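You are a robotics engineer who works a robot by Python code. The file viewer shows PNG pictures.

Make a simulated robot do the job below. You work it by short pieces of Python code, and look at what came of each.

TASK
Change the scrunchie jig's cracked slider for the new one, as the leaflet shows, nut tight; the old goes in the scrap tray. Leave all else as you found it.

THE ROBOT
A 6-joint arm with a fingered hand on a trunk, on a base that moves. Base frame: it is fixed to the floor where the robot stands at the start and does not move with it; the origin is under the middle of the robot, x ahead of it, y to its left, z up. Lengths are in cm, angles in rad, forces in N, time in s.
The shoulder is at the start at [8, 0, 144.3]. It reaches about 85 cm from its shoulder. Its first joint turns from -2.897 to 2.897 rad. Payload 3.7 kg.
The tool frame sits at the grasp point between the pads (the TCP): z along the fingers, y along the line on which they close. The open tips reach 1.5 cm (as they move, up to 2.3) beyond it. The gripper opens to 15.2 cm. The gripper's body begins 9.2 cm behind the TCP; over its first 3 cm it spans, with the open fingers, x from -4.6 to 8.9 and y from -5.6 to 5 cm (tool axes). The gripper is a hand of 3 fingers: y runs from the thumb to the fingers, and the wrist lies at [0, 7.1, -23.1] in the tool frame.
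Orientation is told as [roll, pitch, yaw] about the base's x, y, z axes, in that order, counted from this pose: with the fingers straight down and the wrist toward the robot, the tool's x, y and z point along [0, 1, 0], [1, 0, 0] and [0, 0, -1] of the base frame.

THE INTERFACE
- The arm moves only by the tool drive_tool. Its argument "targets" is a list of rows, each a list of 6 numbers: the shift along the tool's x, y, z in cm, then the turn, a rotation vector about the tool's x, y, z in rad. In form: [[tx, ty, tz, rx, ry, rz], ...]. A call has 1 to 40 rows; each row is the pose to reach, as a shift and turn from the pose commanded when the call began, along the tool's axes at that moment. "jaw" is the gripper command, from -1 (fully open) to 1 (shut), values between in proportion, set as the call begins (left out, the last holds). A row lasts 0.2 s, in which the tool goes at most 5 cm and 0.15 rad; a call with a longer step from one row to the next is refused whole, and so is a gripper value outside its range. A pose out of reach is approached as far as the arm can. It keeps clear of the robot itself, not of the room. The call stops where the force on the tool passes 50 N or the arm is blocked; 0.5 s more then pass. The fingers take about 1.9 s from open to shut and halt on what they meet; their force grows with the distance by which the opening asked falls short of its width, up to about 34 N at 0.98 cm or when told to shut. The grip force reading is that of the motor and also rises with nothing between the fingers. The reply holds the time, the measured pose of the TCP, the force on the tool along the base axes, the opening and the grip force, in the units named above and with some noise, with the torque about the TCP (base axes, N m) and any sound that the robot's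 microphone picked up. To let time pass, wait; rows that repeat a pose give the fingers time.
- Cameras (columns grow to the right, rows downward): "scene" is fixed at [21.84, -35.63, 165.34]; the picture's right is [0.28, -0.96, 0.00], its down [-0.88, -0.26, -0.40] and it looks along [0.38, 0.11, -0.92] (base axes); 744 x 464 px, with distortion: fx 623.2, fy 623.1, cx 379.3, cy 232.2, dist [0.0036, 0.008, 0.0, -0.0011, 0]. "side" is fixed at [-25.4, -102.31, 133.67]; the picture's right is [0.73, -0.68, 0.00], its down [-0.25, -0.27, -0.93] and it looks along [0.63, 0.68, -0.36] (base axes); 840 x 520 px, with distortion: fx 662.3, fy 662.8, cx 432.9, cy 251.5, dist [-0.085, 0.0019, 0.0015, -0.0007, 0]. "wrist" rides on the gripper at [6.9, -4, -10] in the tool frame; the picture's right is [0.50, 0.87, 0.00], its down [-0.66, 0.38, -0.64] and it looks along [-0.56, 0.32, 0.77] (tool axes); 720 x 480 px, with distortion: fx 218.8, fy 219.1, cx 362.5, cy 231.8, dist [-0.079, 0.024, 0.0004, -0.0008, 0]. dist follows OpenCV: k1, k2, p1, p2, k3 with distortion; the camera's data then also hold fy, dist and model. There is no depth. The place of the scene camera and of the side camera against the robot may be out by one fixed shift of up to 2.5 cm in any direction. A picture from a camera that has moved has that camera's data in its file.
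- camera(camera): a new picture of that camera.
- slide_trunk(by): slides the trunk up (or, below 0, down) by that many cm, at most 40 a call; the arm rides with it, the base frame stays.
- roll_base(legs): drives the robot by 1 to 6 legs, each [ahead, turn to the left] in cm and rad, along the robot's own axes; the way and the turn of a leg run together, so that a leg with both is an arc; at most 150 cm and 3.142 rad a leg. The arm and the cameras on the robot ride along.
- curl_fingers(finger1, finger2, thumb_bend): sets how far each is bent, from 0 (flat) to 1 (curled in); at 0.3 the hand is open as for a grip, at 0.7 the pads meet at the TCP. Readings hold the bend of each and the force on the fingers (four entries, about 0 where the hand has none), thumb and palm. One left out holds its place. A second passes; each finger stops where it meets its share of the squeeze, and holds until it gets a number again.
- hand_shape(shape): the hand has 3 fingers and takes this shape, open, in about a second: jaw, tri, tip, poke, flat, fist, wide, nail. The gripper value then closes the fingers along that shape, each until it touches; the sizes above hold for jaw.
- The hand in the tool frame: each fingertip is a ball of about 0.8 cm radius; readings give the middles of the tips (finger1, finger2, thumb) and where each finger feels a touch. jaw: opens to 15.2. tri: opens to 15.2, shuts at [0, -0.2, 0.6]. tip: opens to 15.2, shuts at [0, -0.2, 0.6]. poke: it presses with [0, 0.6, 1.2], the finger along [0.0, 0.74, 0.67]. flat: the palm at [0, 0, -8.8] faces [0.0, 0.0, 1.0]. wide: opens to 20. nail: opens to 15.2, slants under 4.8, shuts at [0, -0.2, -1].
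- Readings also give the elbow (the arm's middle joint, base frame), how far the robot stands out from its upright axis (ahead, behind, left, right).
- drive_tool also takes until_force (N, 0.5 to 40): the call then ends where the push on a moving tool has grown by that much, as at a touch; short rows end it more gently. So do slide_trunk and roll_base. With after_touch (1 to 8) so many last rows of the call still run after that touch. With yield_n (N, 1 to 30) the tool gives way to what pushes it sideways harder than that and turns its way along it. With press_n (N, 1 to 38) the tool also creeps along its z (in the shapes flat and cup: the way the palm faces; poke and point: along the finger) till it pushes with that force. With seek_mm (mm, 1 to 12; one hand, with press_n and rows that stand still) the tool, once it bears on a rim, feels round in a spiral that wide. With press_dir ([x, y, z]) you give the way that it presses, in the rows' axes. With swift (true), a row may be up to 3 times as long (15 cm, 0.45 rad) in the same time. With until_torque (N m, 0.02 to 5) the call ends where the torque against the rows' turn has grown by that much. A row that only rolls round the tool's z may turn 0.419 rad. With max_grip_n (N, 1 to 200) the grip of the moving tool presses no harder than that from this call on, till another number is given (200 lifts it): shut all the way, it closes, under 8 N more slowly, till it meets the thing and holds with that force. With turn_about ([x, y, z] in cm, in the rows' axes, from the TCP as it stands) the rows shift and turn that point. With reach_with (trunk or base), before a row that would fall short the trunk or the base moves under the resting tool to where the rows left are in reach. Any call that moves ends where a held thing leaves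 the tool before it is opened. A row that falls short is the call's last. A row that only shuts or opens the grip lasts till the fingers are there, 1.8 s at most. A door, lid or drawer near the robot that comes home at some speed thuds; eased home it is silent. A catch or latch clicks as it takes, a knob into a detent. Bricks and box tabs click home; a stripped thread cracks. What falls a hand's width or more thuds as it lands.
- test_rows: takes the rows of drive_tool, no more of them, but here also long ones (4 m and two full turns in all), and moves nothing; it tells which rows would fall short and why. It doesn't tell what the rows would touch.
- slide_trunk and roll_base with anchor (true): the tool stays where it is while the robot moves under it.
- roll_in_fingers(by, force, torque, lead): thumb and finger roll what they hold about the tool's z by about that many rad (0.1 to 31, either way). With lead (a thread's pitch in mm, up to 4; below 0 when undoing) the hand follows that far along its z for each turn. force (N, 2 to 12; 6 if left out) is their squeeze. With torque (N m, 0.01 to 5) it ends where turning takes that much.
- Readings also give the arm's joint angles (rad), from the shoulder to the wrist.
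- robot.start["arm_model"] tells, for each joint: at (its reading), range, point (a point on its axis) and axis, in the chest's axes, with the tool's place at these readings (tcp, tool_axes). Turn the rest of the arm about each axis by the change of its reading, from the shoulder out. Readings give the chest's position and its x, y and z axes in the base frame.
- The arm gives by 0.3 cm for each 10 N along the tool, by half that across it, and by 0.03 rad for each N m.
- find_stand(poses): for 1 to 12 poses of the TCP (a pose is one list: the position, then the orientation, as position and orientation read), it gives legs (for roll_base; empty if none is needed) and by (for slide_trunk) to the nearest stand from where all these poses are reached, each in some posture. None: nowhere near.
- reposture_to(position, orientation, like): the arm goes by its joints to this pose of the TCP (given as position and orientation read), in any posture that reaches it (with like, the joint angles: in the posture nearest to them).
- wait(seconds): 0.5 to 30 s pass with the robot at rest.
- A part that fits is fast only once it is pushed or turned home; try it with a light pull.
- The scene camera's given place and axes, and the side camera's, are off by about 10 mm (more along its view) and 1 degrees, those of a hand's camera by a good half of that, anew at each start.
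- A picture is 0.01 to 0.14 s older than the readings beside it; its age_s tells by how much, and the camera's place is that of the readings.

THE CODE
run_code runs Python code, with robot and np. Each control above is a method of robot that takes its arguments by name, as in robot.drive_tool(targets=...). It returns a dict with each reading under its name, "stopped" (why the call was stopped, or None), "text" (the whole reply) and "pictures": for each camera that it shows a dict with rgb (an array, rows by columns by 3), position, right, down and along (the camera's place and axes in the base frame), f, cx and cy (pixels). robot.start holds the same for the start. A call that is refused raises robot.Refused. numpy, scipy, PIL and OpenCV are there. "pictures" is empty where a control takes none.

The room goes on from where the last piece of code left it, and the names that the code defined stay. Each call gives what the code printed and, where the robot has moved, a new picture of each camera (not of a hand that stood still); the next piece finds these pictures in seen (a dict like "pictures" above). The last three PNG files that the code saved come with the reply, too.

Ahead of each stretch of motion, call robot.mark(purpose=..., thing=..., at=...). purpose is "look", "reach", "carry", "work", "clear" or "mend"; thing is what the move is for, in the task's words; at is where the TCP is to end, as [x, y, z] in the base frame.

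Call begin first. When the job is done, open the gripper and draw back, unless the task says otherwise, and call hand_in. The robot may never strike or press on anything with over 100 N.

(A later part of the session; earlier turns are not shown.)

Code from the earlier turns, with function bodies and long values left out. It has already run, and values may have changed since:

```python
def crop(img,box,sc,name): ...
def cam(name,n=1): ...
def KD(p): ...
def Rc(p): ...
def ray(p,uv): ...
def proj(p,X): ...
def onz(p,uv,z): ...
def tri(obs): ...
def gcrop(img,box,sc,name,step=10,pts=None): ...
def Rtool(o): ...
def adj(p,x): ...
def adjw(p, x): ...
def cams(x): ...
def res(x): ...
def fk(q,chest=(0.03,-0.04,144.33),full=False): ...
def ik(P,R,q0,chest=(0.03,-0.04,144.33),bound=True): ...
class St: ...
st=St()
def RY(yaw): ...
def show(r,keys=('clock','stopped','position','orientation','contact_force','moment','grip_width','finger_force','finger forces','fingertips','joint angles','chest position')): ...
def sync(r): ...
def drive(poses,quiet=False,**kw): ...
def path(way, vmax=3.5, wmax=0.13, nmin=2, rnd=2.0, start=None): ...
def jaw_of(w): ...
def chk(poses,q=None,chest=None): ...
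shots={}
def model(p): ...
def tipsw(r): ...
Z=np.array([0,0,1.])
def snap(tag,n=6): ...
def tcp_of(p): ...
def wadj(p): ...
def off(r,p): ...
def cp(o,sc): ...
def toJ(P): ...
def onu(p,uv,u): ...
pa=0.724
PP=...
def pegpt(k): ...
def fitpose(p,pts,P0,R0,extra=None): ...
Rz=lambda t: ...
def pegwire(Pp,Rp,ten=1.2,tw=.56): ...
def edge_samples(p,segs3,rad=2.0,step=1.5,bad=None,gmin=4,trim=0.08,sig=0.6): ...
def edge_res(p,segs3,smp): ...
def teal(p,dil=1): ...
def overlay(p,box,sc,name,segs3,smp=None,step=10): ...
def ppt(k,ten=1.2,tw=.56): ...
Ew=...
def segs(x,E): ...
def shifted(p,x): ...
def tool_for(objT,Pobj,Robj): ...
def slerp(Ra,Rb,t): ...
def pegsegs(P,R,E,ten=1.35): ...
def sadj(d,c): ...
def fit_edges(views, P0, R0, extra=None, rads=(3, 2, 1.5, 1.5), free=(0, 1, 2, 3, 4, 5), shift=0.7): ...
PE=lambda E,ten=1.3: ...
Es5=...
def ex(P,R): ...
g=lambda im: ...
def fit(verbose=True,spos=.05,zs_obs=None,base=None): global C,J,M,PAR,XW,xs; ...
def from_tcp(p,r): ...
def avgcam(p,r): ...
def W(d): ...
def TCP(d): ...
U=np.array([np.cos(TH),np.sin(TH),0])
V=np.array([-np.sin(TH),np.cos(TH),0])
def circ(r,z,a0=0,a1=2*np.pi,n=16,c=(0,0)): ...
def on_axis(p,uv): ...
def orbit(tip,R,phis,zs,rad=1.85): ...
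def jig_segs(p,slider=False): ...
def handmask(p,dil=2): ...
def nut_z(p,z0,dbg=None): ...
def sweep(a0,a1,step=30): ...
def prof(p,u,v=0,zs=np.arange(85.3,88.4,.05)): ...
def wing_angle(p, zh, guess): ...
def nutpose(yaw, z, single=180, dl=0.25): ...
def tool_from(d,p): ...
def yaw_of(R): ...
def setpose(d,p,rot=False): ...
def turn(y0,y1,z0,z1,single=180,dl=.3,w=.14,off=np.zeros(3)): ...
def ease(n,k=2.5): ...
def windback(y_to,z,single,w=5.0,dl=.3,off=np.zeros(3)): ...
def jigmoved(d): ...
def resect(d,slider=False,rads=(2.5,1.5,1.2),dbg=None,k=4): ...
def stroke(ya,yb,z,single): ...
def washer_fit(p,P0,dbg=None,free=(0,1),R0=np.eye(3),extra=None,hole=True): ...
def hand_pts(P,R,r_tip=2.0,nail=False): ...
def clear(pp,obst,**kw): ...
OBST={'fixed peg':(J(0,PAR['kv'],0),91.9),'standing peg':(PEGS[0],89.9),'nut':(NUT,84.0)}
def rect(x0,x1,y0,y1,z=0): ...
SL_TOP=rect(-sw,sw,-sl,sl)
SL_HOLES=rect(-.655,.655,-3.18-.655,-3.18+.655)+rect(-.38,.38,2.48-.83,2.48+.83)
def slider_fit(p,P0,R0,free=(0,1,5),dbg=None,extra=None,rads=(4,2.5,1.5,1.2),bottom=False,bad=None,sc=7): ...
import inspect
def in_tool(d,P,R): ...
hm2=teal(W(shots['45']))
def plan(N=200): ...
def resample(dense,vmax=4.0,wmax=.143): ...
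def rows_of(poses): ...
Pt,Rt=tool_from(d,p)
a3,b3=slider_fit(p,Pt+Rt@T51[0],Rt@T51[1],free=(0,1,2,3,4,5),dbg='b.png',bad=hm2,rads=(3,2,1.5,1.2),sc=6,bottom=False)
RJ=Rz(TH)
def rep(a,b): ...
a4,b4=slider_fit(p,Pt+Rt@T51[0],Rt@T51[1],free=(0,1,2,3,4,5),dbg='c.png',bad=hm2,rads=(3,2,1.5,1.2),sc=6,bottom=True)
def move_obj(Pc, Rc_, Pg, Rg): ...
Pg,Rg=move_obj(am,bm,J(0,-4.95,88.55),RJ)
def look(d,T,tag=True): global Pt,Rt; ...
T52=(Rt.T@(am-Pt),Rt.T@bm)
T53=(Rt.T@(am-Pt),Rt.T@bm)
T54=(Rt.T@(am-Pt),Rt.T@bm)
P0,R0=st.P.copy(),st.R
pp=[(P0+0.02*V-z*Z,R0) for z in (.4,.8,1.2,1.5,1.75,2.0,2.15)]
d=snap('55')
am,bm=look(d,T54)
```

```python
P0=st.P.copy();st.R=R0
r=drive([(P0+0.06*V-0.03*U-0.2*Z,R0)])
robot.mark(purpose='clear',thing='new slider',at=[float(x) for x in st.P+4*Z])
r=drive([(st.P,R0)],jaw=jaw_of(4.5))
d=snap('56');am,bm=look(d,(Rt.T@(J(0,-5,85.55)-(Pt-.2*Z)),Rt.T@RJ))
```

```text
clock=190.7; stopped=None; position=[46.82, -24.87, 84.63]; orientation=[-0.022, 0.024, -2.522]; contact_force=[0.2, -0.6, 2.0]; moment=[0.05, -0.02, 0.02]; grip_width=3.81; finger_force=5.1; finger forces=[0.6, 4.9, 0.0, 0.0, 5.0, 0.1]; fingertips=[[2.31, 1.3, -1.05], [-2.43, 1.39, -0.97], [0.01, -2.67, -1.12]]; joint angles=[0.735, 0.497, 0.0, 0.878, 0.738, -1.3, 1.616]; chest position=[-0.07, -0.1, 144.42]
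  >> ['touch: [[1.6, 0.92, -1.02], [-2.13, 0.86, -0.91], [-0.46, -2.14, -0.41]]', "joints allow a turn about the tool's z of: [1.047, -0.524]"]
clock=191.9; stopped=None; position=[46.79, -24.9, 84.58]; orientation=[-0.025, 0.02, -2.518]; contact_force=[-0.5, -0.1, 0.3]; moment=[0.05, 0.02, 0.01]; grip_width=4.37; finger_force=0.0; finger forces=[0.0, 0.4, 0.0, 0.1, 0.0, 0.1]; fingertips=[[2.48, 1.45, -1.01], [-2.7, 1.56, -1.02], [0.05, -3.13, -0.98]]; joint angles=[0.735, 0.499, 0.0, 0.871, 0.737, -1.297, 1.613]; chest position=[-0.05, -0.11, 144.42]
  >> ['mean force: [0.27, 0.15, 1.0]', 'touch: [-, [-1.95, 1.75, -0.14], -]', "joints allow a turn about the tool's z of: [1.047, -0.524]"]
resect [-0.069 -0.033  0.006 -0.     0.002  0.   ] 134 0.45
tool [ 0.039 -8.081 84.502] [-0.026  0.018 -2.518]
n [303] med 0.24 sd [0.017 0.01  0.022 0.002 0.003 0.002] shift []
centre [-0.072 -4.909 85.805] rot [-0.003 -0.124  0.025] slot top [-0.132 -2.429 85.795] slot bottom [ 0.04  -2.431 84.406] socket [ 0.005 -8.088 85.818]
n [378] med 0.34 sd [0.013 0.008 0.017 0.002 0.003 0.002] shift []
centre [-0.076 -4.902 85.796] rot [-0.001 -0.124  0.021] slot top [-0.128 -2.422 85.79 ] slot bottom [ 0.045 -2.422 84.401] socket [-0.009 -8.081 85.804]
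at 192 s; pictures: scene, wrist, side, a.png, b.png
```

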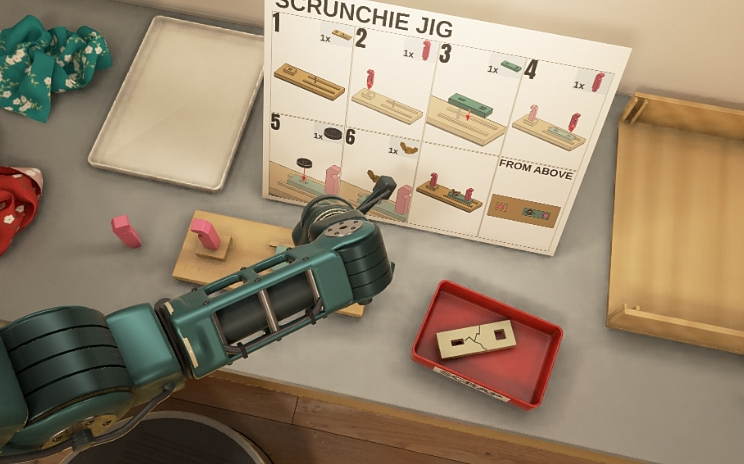

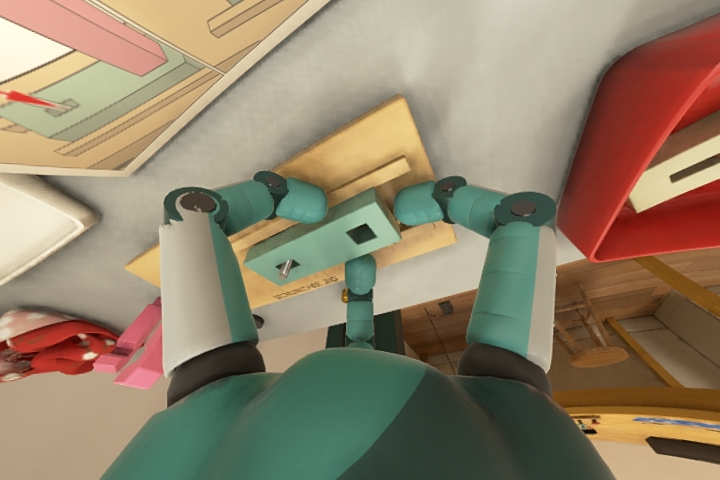

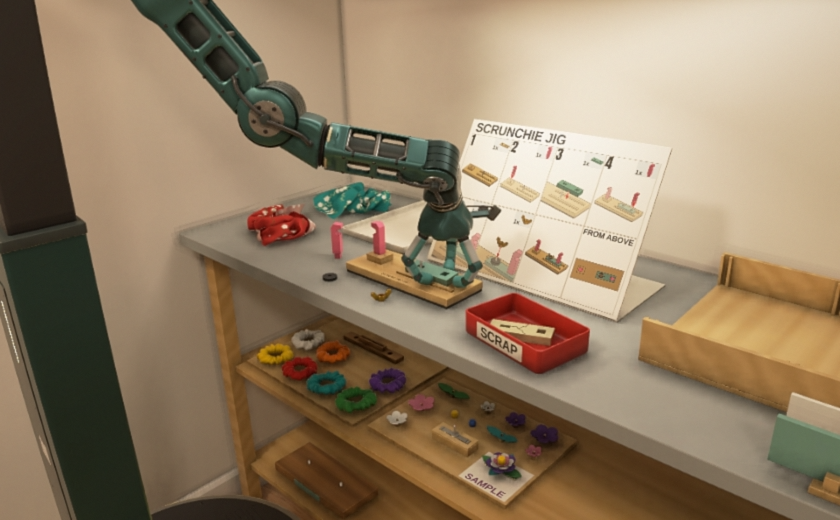

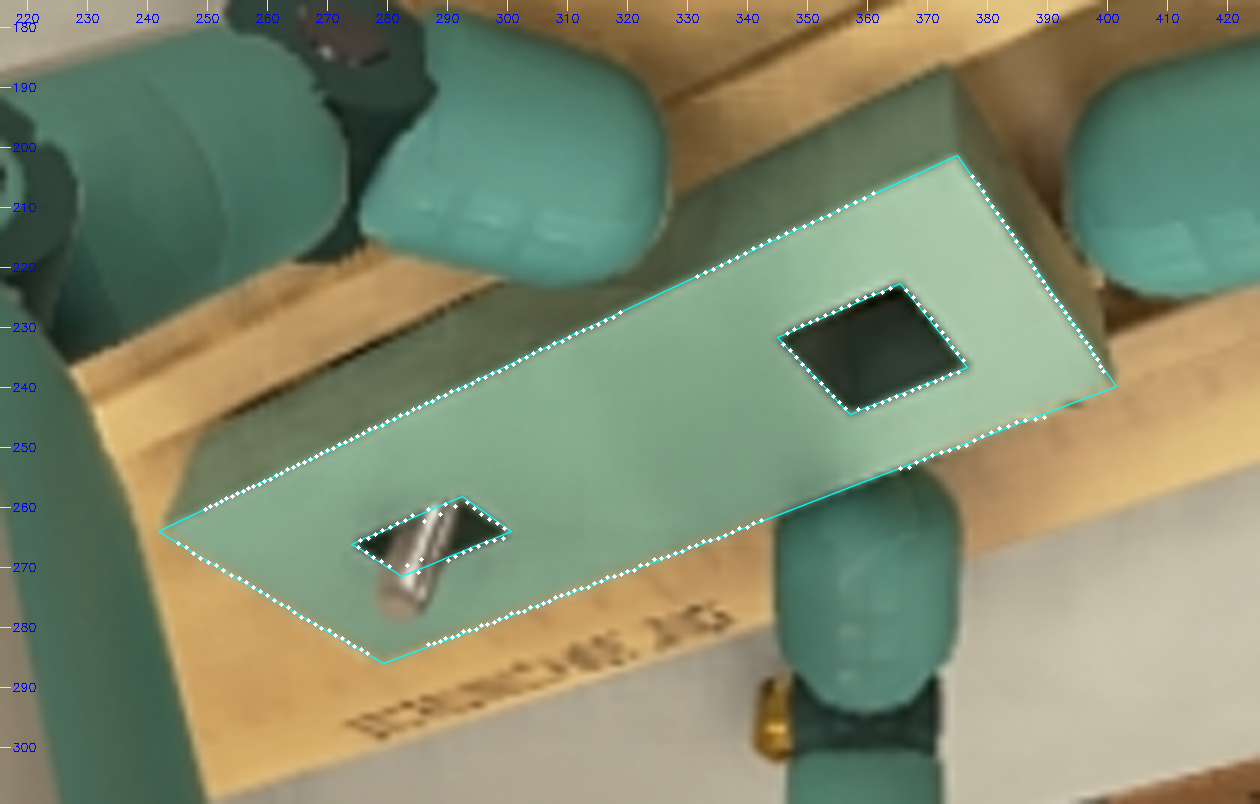

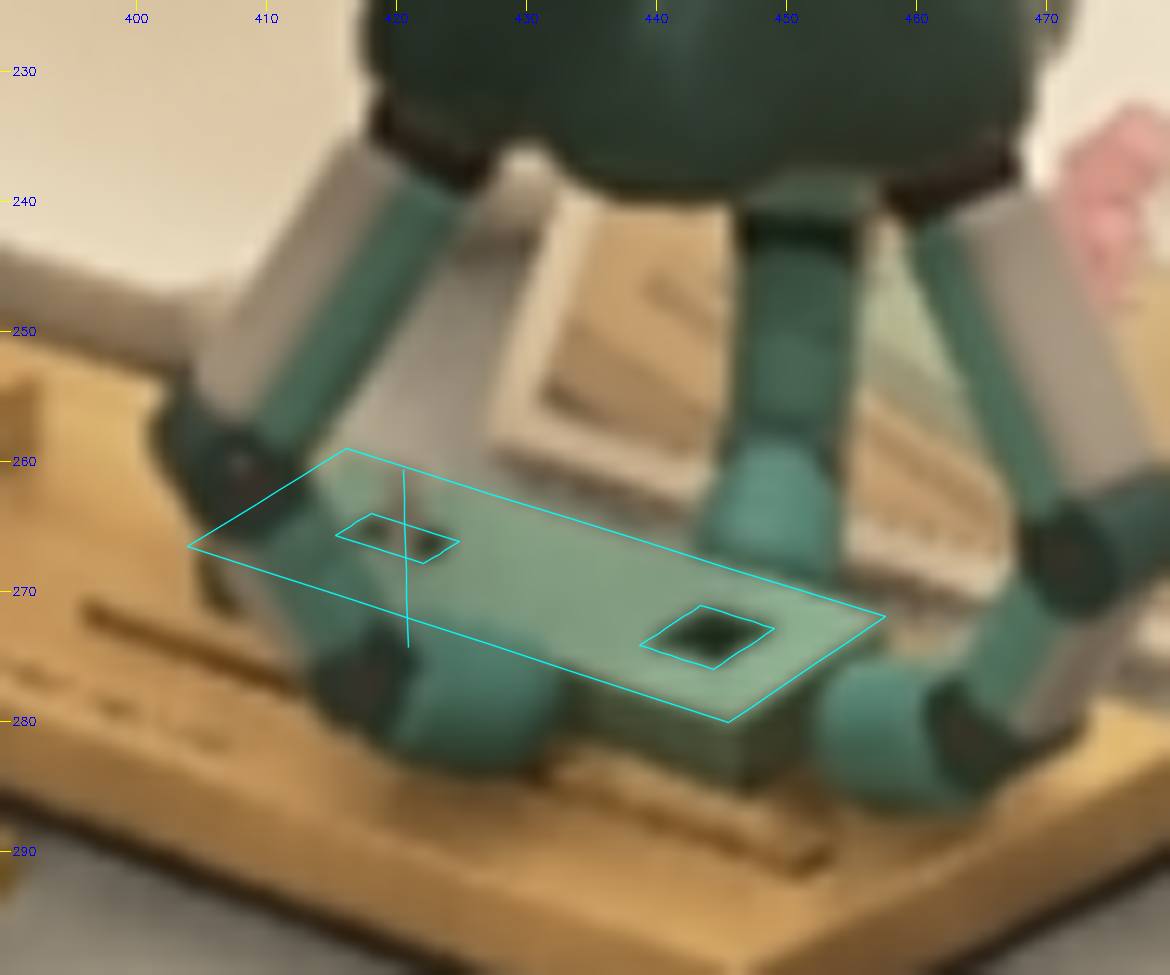

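```python
P0=st.P.copy()
robot.mark(purpose='mend',thing='new slider',at=[float(x) for x in P0-0.55*U+0.2*Z])
r=drive([(P0+0.2*Z-u*U,R0) for u in (.15,.35,.55)],until_force=2)
d=snap('57');am,bm=look(d,(Rt.T@(J(0,-4.93,85.6)-(Pt+.2*Z-.55*U)),Rt.T@RJ))
```

```text
clock=193.4; stopped=stopped in row 3: the force on the tool changed by as much as was asked; the commanded pose now lies on the row's line, as far along as the tool got; position=[46.31, -25.04, 84.76]; orientation=[-0.025, 0.02, -2.52]; contact_force=[1.0, 0.8, 1.3]; moment=[0.03, -0.02, 0.0]; grip_width=4.69; finger_force=0.0; finger forces=[0.0, 0.1, 0.0, 0.0, 1.1, 0.0]; fingertips=[[2.73, 1.47, -1.0], [-2.7, 1.56, -1.02], [0.05, -3.13, -0.98]]; joint angles=[0.744, 0.482, 0.0, 0.911, 0.733, -1.318, 1.623]; chest position=[-0.03, -0.09, 144.42]
  >> ['touch: [-, -, [-0.37, -2.48, -0.68]]', "joints allow a turn about the tool's z of: [1.047, -0.524]", "stopped in row 3: the force on the tool changed by as much as was asked; the commanded pose now lies on the row's line, as far along as the tool got"]
resect [-0.09  -0.005  0.02   0.001  0.002  0.001] 140 0.29
tool [-0.425 -8.099 84.704] [-0.026  0.018 -2.519]
n [300] med 0.37 sd [0.015 0.01  0.021 0.003 0.004 0.002] shift []
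centre [-0.12  -4.851 85.49 ] rot [ 0.002 -0.009 -0.004] slot top [-0.111 -2.371 85.494] slot bottom [-0.099 -2.369 84.094] socket [-0.131 -8.031 85.485]
n [368] med 0.46 sd [0.01  0.006 0.015 0.002 0.004 0.002] shift []
centre [-0.18  -4.818 85.41 ] rot [ 0.011  0.008 -0.008] slot top [-0.16  -2.338 85.438] slot bottom [-0.172 -2.323 84.038] socket [-0.205 -7.998 85.375]
at 193 s; pictures: scene, wrist, side, a.png, b.png
```

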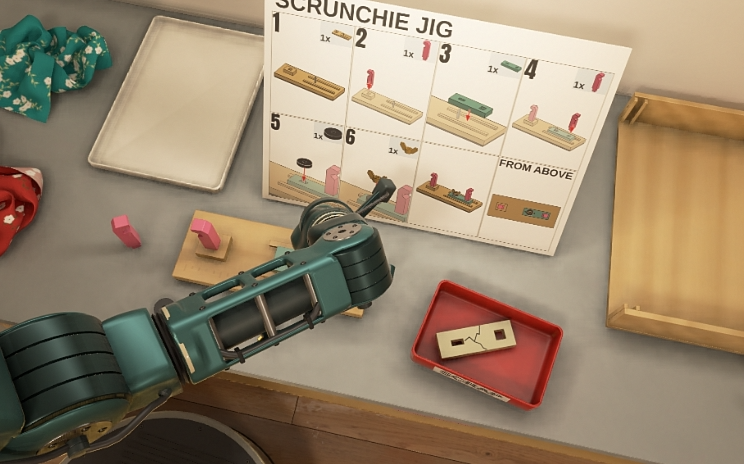

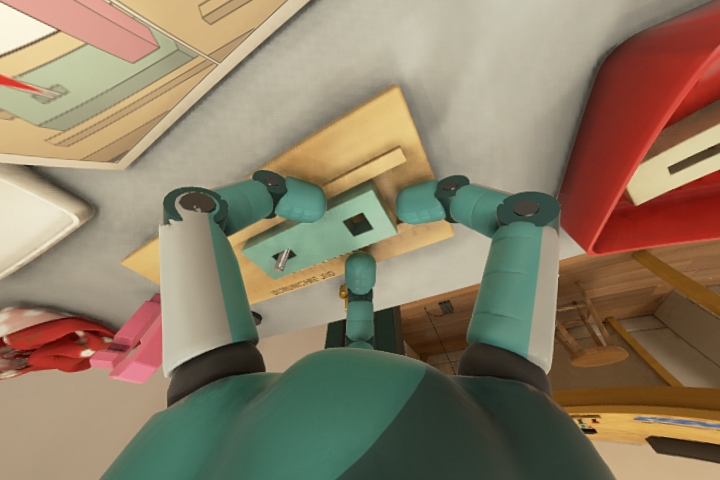

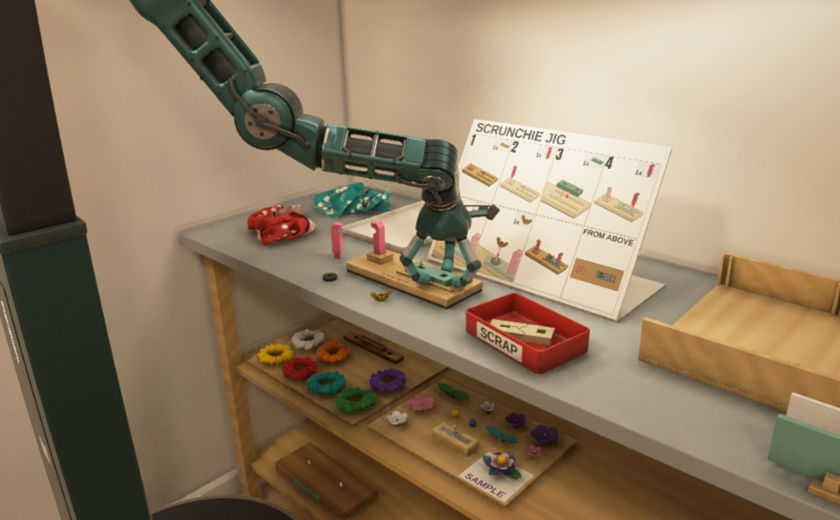

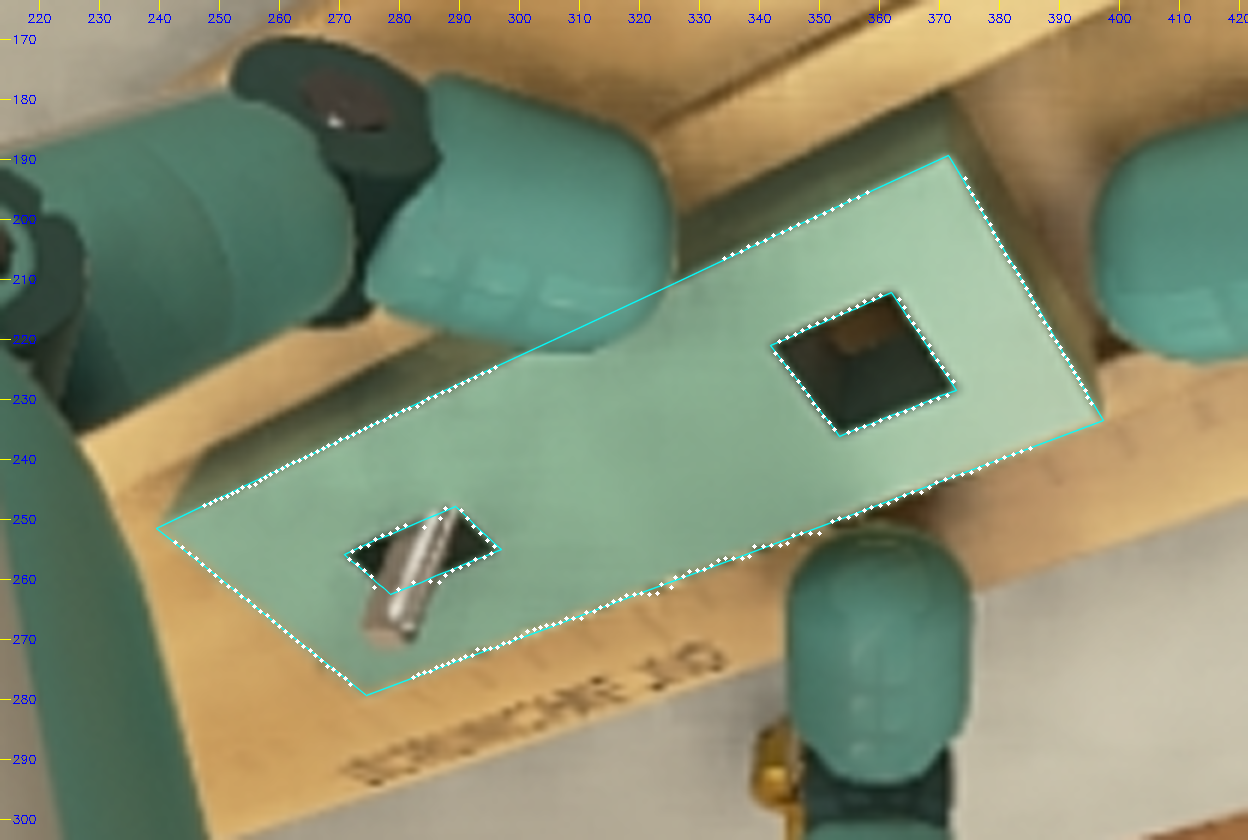

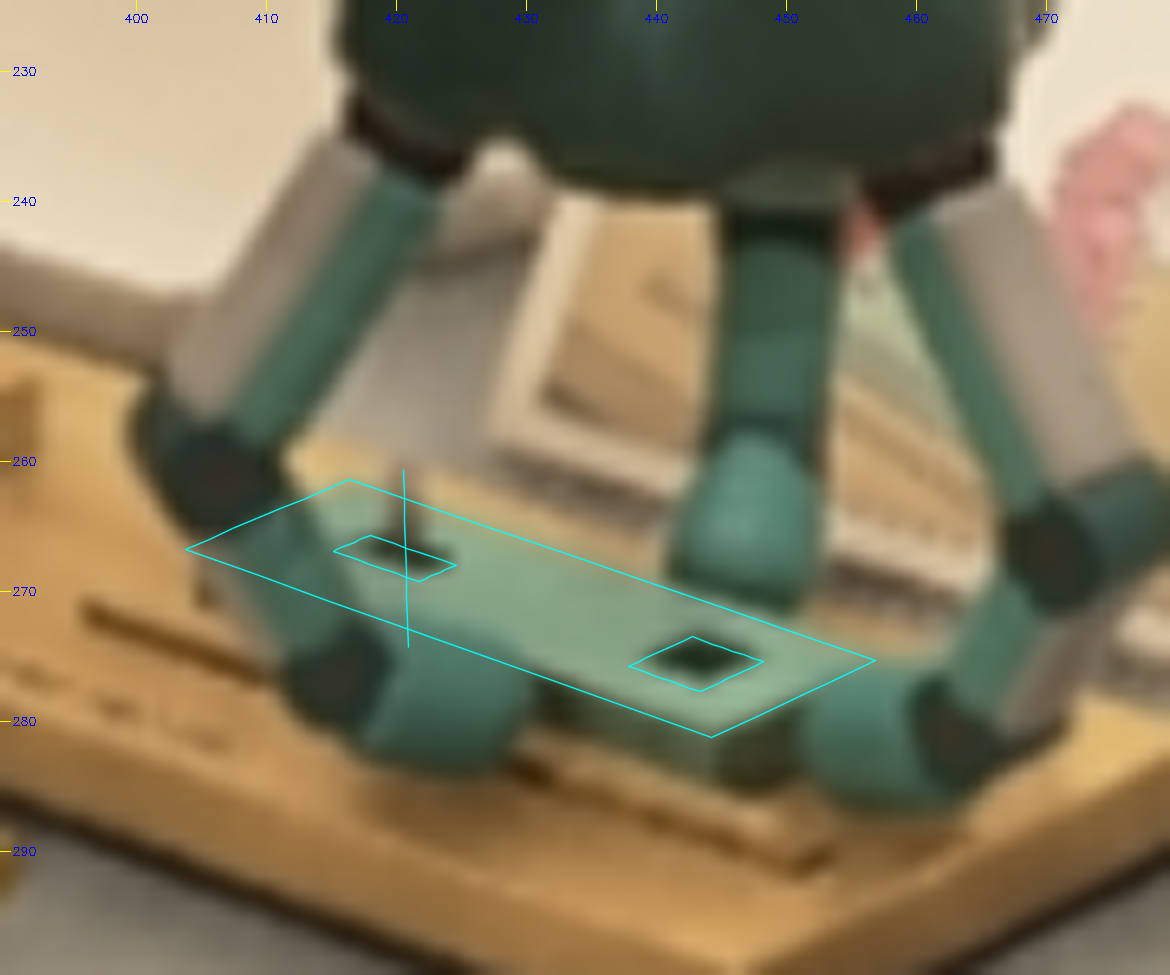

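```python
SLP,SLR=am.copy(),bm.copy()
st.P=Pt.copy();st.R=Rt.copy()
st.P=(Pt+np.array(st.r['position']))/2;st.R=slerp(Rt,Rtool(st.r['orientation']),.5)
P0=st.P.copy();RP=RY(0.617-np.radians(150))
robot.mark(purpose='clear',thing='new slider',at=[float(x) for x in P0+0.3*U+3*Z])
pp0=[(P0+0.25*U+0.15*Z,st.R),(P0+0.3*U+1.2*Z,st.R)]
PG=np.array([42.79,2.86,91.0])
pp=path([(P0+0.3*U+6.5*Z+1*V,slerp(st.R,RP,.1)),(J(-1.5,3,94.6),slerp(st.R,RP,.5)),(PG+[0,-1,3.4],RP),(PG,RP)],vmax=3.6,rnd=2.5,start=pp0[-1])
print(len(pp),clear(pp,OBST,nail=True,r_tip=3.0));chk(pp[::4]+[pp[-1],(PG-6*Z,RP)])
print(robot.test_rows(targets=rows_of(pp0+pp))['text'])
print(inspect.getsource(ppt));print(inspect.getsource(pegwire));print(PE);print(Ew);print(Es5)
```

```text
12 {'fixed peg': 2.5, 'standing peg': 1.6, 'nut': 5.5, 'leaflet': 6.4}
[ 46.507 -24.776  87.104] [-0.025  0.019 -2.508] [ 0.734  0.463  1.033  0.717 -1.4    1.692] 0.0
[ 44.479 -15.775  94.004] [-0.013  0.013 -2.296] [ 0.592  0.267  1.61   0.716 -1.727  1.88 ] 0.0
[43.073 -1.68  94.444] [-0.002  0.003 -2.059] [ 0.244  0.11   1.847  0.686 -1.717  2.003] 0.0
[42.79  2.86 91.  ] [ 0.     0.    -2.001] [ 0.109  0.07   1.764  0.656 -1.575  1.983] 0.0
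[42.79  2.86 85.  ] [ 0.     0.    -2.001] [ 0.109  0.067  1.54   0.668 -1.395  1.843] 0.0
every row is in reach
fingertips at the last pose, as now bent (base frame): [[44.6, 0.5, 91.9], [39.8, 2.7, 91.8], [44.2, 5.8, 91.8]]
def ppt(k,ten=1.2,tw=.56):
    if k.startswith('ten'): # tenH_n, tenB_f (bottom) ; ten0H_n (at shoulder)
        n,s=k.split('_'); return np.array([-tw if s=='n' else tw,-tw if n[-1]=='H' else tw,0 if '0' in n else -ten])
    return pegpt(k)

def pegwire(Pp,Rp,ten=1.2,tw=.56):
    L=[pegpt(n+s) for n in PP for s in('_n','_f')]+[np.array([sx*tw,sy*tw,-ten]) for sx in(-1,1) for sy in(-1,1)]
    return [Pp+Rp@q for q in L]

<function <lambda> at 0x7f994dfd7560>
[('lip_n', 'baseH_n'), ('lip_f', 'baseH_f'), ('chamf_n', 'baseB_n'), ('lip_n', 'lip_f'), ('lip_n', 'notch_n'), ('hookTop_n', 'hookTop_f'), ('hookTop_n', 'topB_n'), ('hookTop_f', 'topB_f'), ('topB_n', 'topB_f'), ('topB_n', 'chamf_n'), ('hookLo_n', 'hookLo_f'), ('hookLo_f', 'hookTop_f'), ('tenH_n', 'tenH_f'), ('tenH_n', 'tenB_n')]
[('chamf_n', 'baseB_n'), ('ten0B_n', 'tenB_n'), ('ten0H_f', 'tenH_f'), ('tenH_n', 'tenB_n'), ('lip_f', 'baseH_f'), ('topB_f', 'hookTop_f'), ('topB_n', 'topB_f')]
at 193 s; pictures: scene, wrist, side
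```

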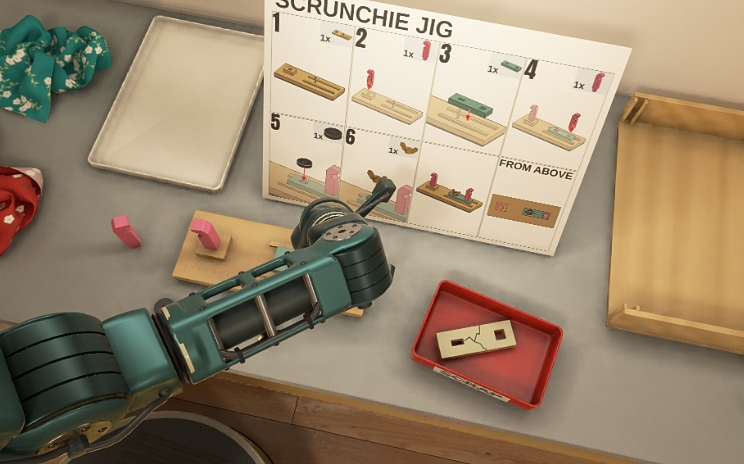

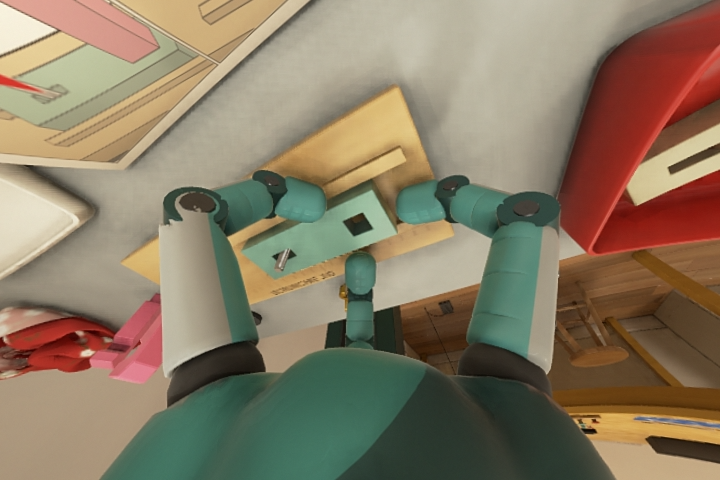

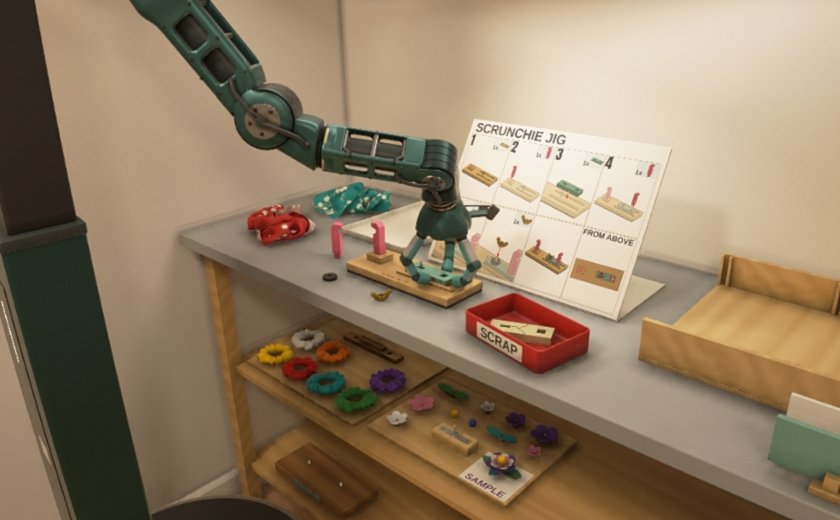

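```python
r=drive(pp0+pp[:1],quiet=True)
robot.mark(purpose='reach',thing='hook peg',at=[42.79,2.86,84.7])
pp=path([(st.P+3.6*Z+1*V,slerp(st.R,RP,.1)),(J(-1.5,3,94.6),slerp(st.R,RP,.5)),(PG+[0,-1,3.4],RP),(PG,RP)],vmax=3.6,rnd=2.5)
print(clear(pp,OBST,nail=True,r_tip=3.0))
r=drive(pp,jaw=jaw_of(4.0))
d=snap('58');p=W(d)
print(PP)
gcrop(p['rgb'],(270,110,460,300),6,'a.png',10,pts=proj(p,pegwire(np.array([42.79,2.86,83.3]),Rz(.617))))
gcrop(d['side']['rgb'],(300,170,400,290),9,'b.png',10,pts=proj(sadj(d,'side'),pegwire(np.array([42.79,2.86,83.3]),Rz(.617))))
gcrop(d['scene']['rgb'],(230,220,400,330),8,'c.png',10)
jigmoved(d)
```

```text
{'fixed peg': 2.5, 'standing peg': 1.6, 'nut': 6.1, 'leaflet': 7.0}
clock=197.1; stopped=None; position=[42.87, 2.8, 90.72]; orientation=[0.002, -0.003, -2.008]; contact_force=[-1.0, 0.7, -0.9]; moment=[-0.02, -0.02, -0.01]; grip_width=4.08; finger_force=0.0; finger forces=[0.0, 0.0, 0.0, 0.0, 0.0, 0.0]; fingertips=[[2.46, 1.43, -1.02], [-2.46, 1.44, -1.08], [0.01, -2.83, -1.0]]; joint angles=[0.106, 0.07, 0.0, 1.758, 0.651, -1.566, 1.986]; chest position=[0.03, -0.0, 144.32]
  >> ["joints allow a turn about the tool's z of: [0.873, -0.698]"]
{'baseH': (0.88, 0), 'baseB': (-0.88, 0), 'lip': (0.88, 4.0), 'notch': (0.09, 4.34), 'hookLo': (1.29, 5.47), 'hookTop': (1.28, 6.2), 'topB': (-0.29, 6.37), 'chamf': (-0.86, 5.66)}
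[-0.05 -0.03] [-0.11 -0.03]
at 197 s; pictures: scene, wrist, side, a.png, b.png, c.png
```

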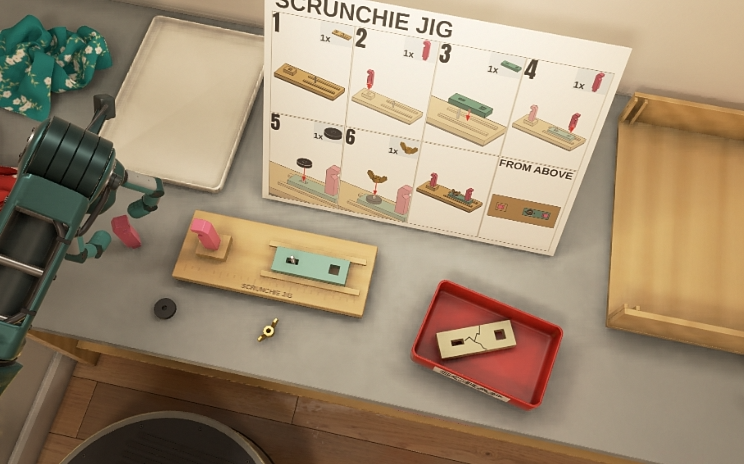

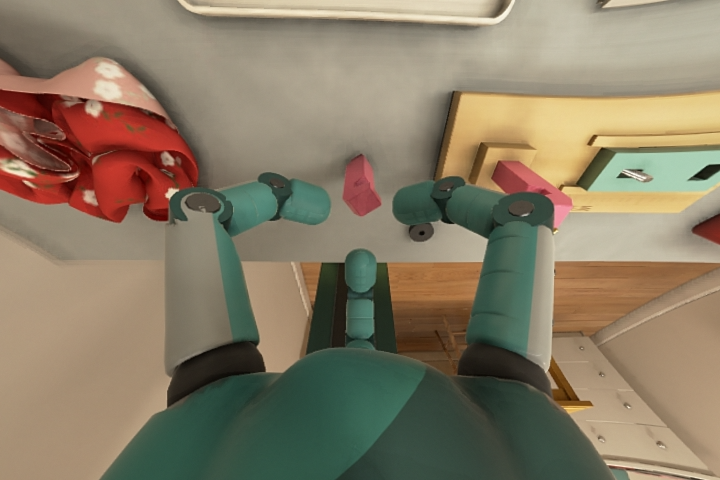

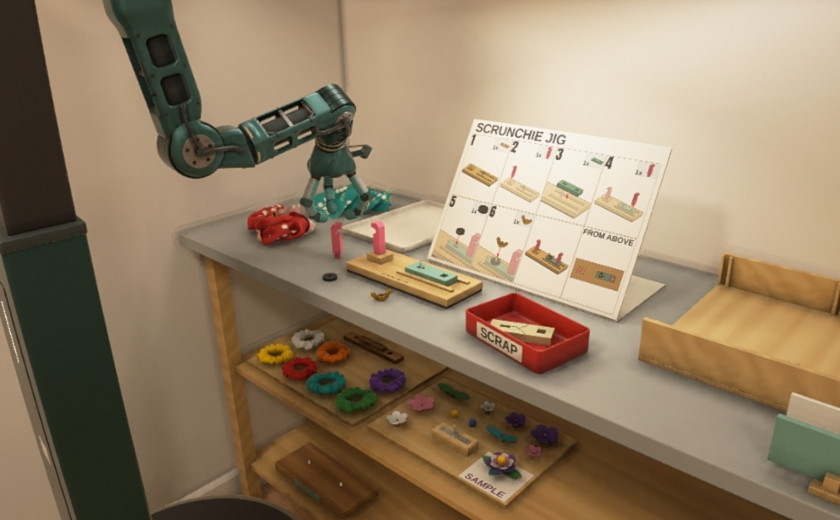

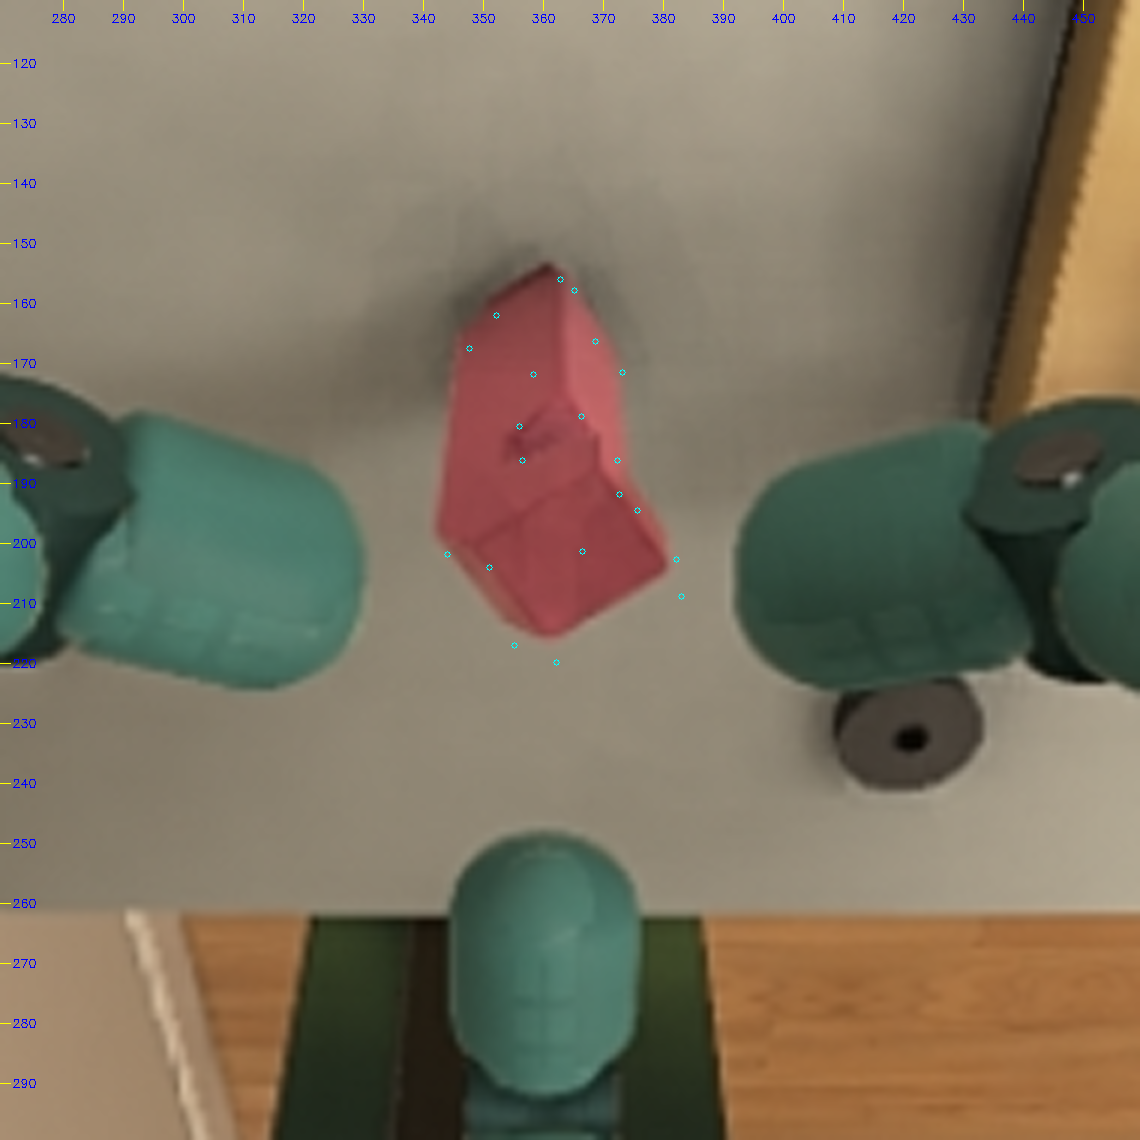

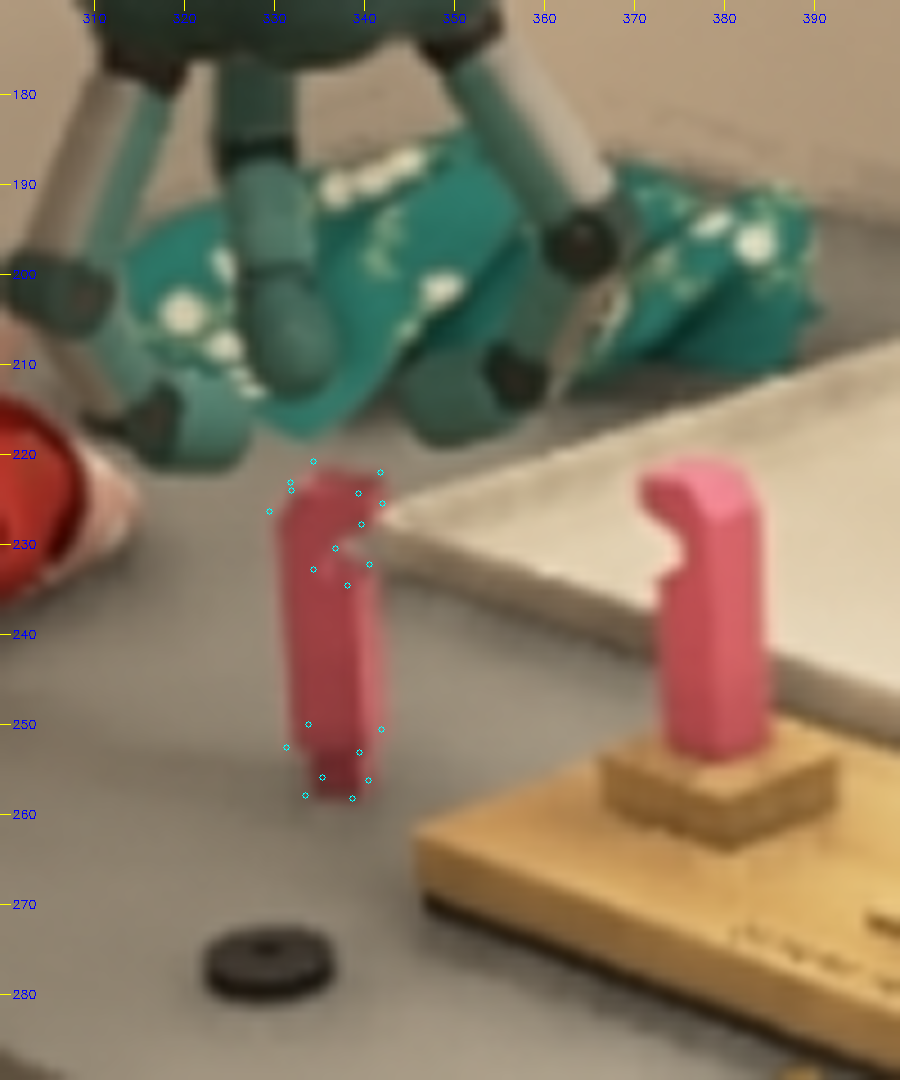

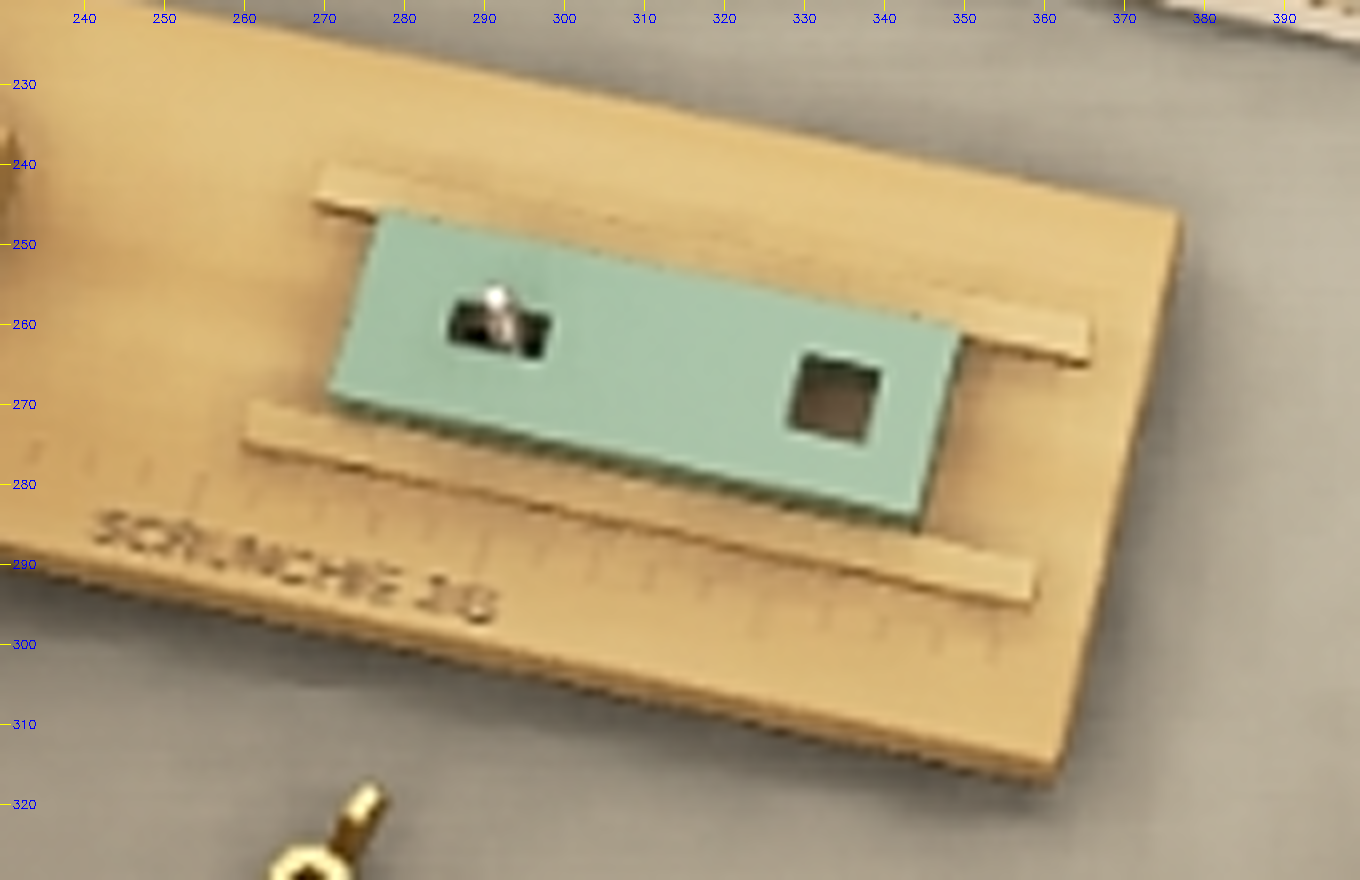

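```python
EW2=[('lip_f','baseH_f'),('lip_n','baseH_n'),('chamf_f','baseB_f'),('hookTop_f','topB_f'),('hookTop_n','topB_n'),('hookTop_n','hookTop_f'),('chamf_n','chamf_f'),('topB_n','topB_f'),('tenH_f','tenB_f')]
segs=lambda E,**k:[(ppt(a_,**k),ppt(b_,**k)) for a_,b_ in E]
Pp,Rp,ps_,sg_,sm_=fit_edges([(p,segs(EW2),teal(p),.5,False)],np.array([43.0,3.0,83.3]),Rz(.617),None,rads=(3,2,1.5,1.2),free=(0,1,5))
print(Pp,np.arctan2(Rp[1,0],Rp[0,0]),TCP(d)[0],pa)
overlay(p,(325,140,400,230),12,'a.png',sg_[0],sm_[0])
Pq,Rq,ps_,sg_,sm_=fit_edges([(p,segs(EW2),teal(p),.5,False)],Pp,Rp,None,rads=(2,1.5,1.2),free=(0,1,2,5))
print(Pq,np.arctan2(Rq[1,0],Rq[0,0]))
overlay(p,(325,140,400,230),12,'b.png',sg_[0],sm_[0])
gcrop(shots['57']['scene']['rgb'],(100,200,160,260),14,'c.png',10,pts=proj(sadj(d,'scene'),pegwire(Pp,Rp)))
```

```text
n [123] med 0.44 sd [0.012 0.006 0.009] shift []
[43.084  3.016 83.3  ] 0.6694683560428362 [42.855  2.825 90.766] 0.724
n [122] med 0.49 sd [0.033 0.007 0.056 0.01 ] shift []
[43.137  3.019 83.407] 0.6737615036416086
at 197 s; pictures: a.png, b.png, c.png
```

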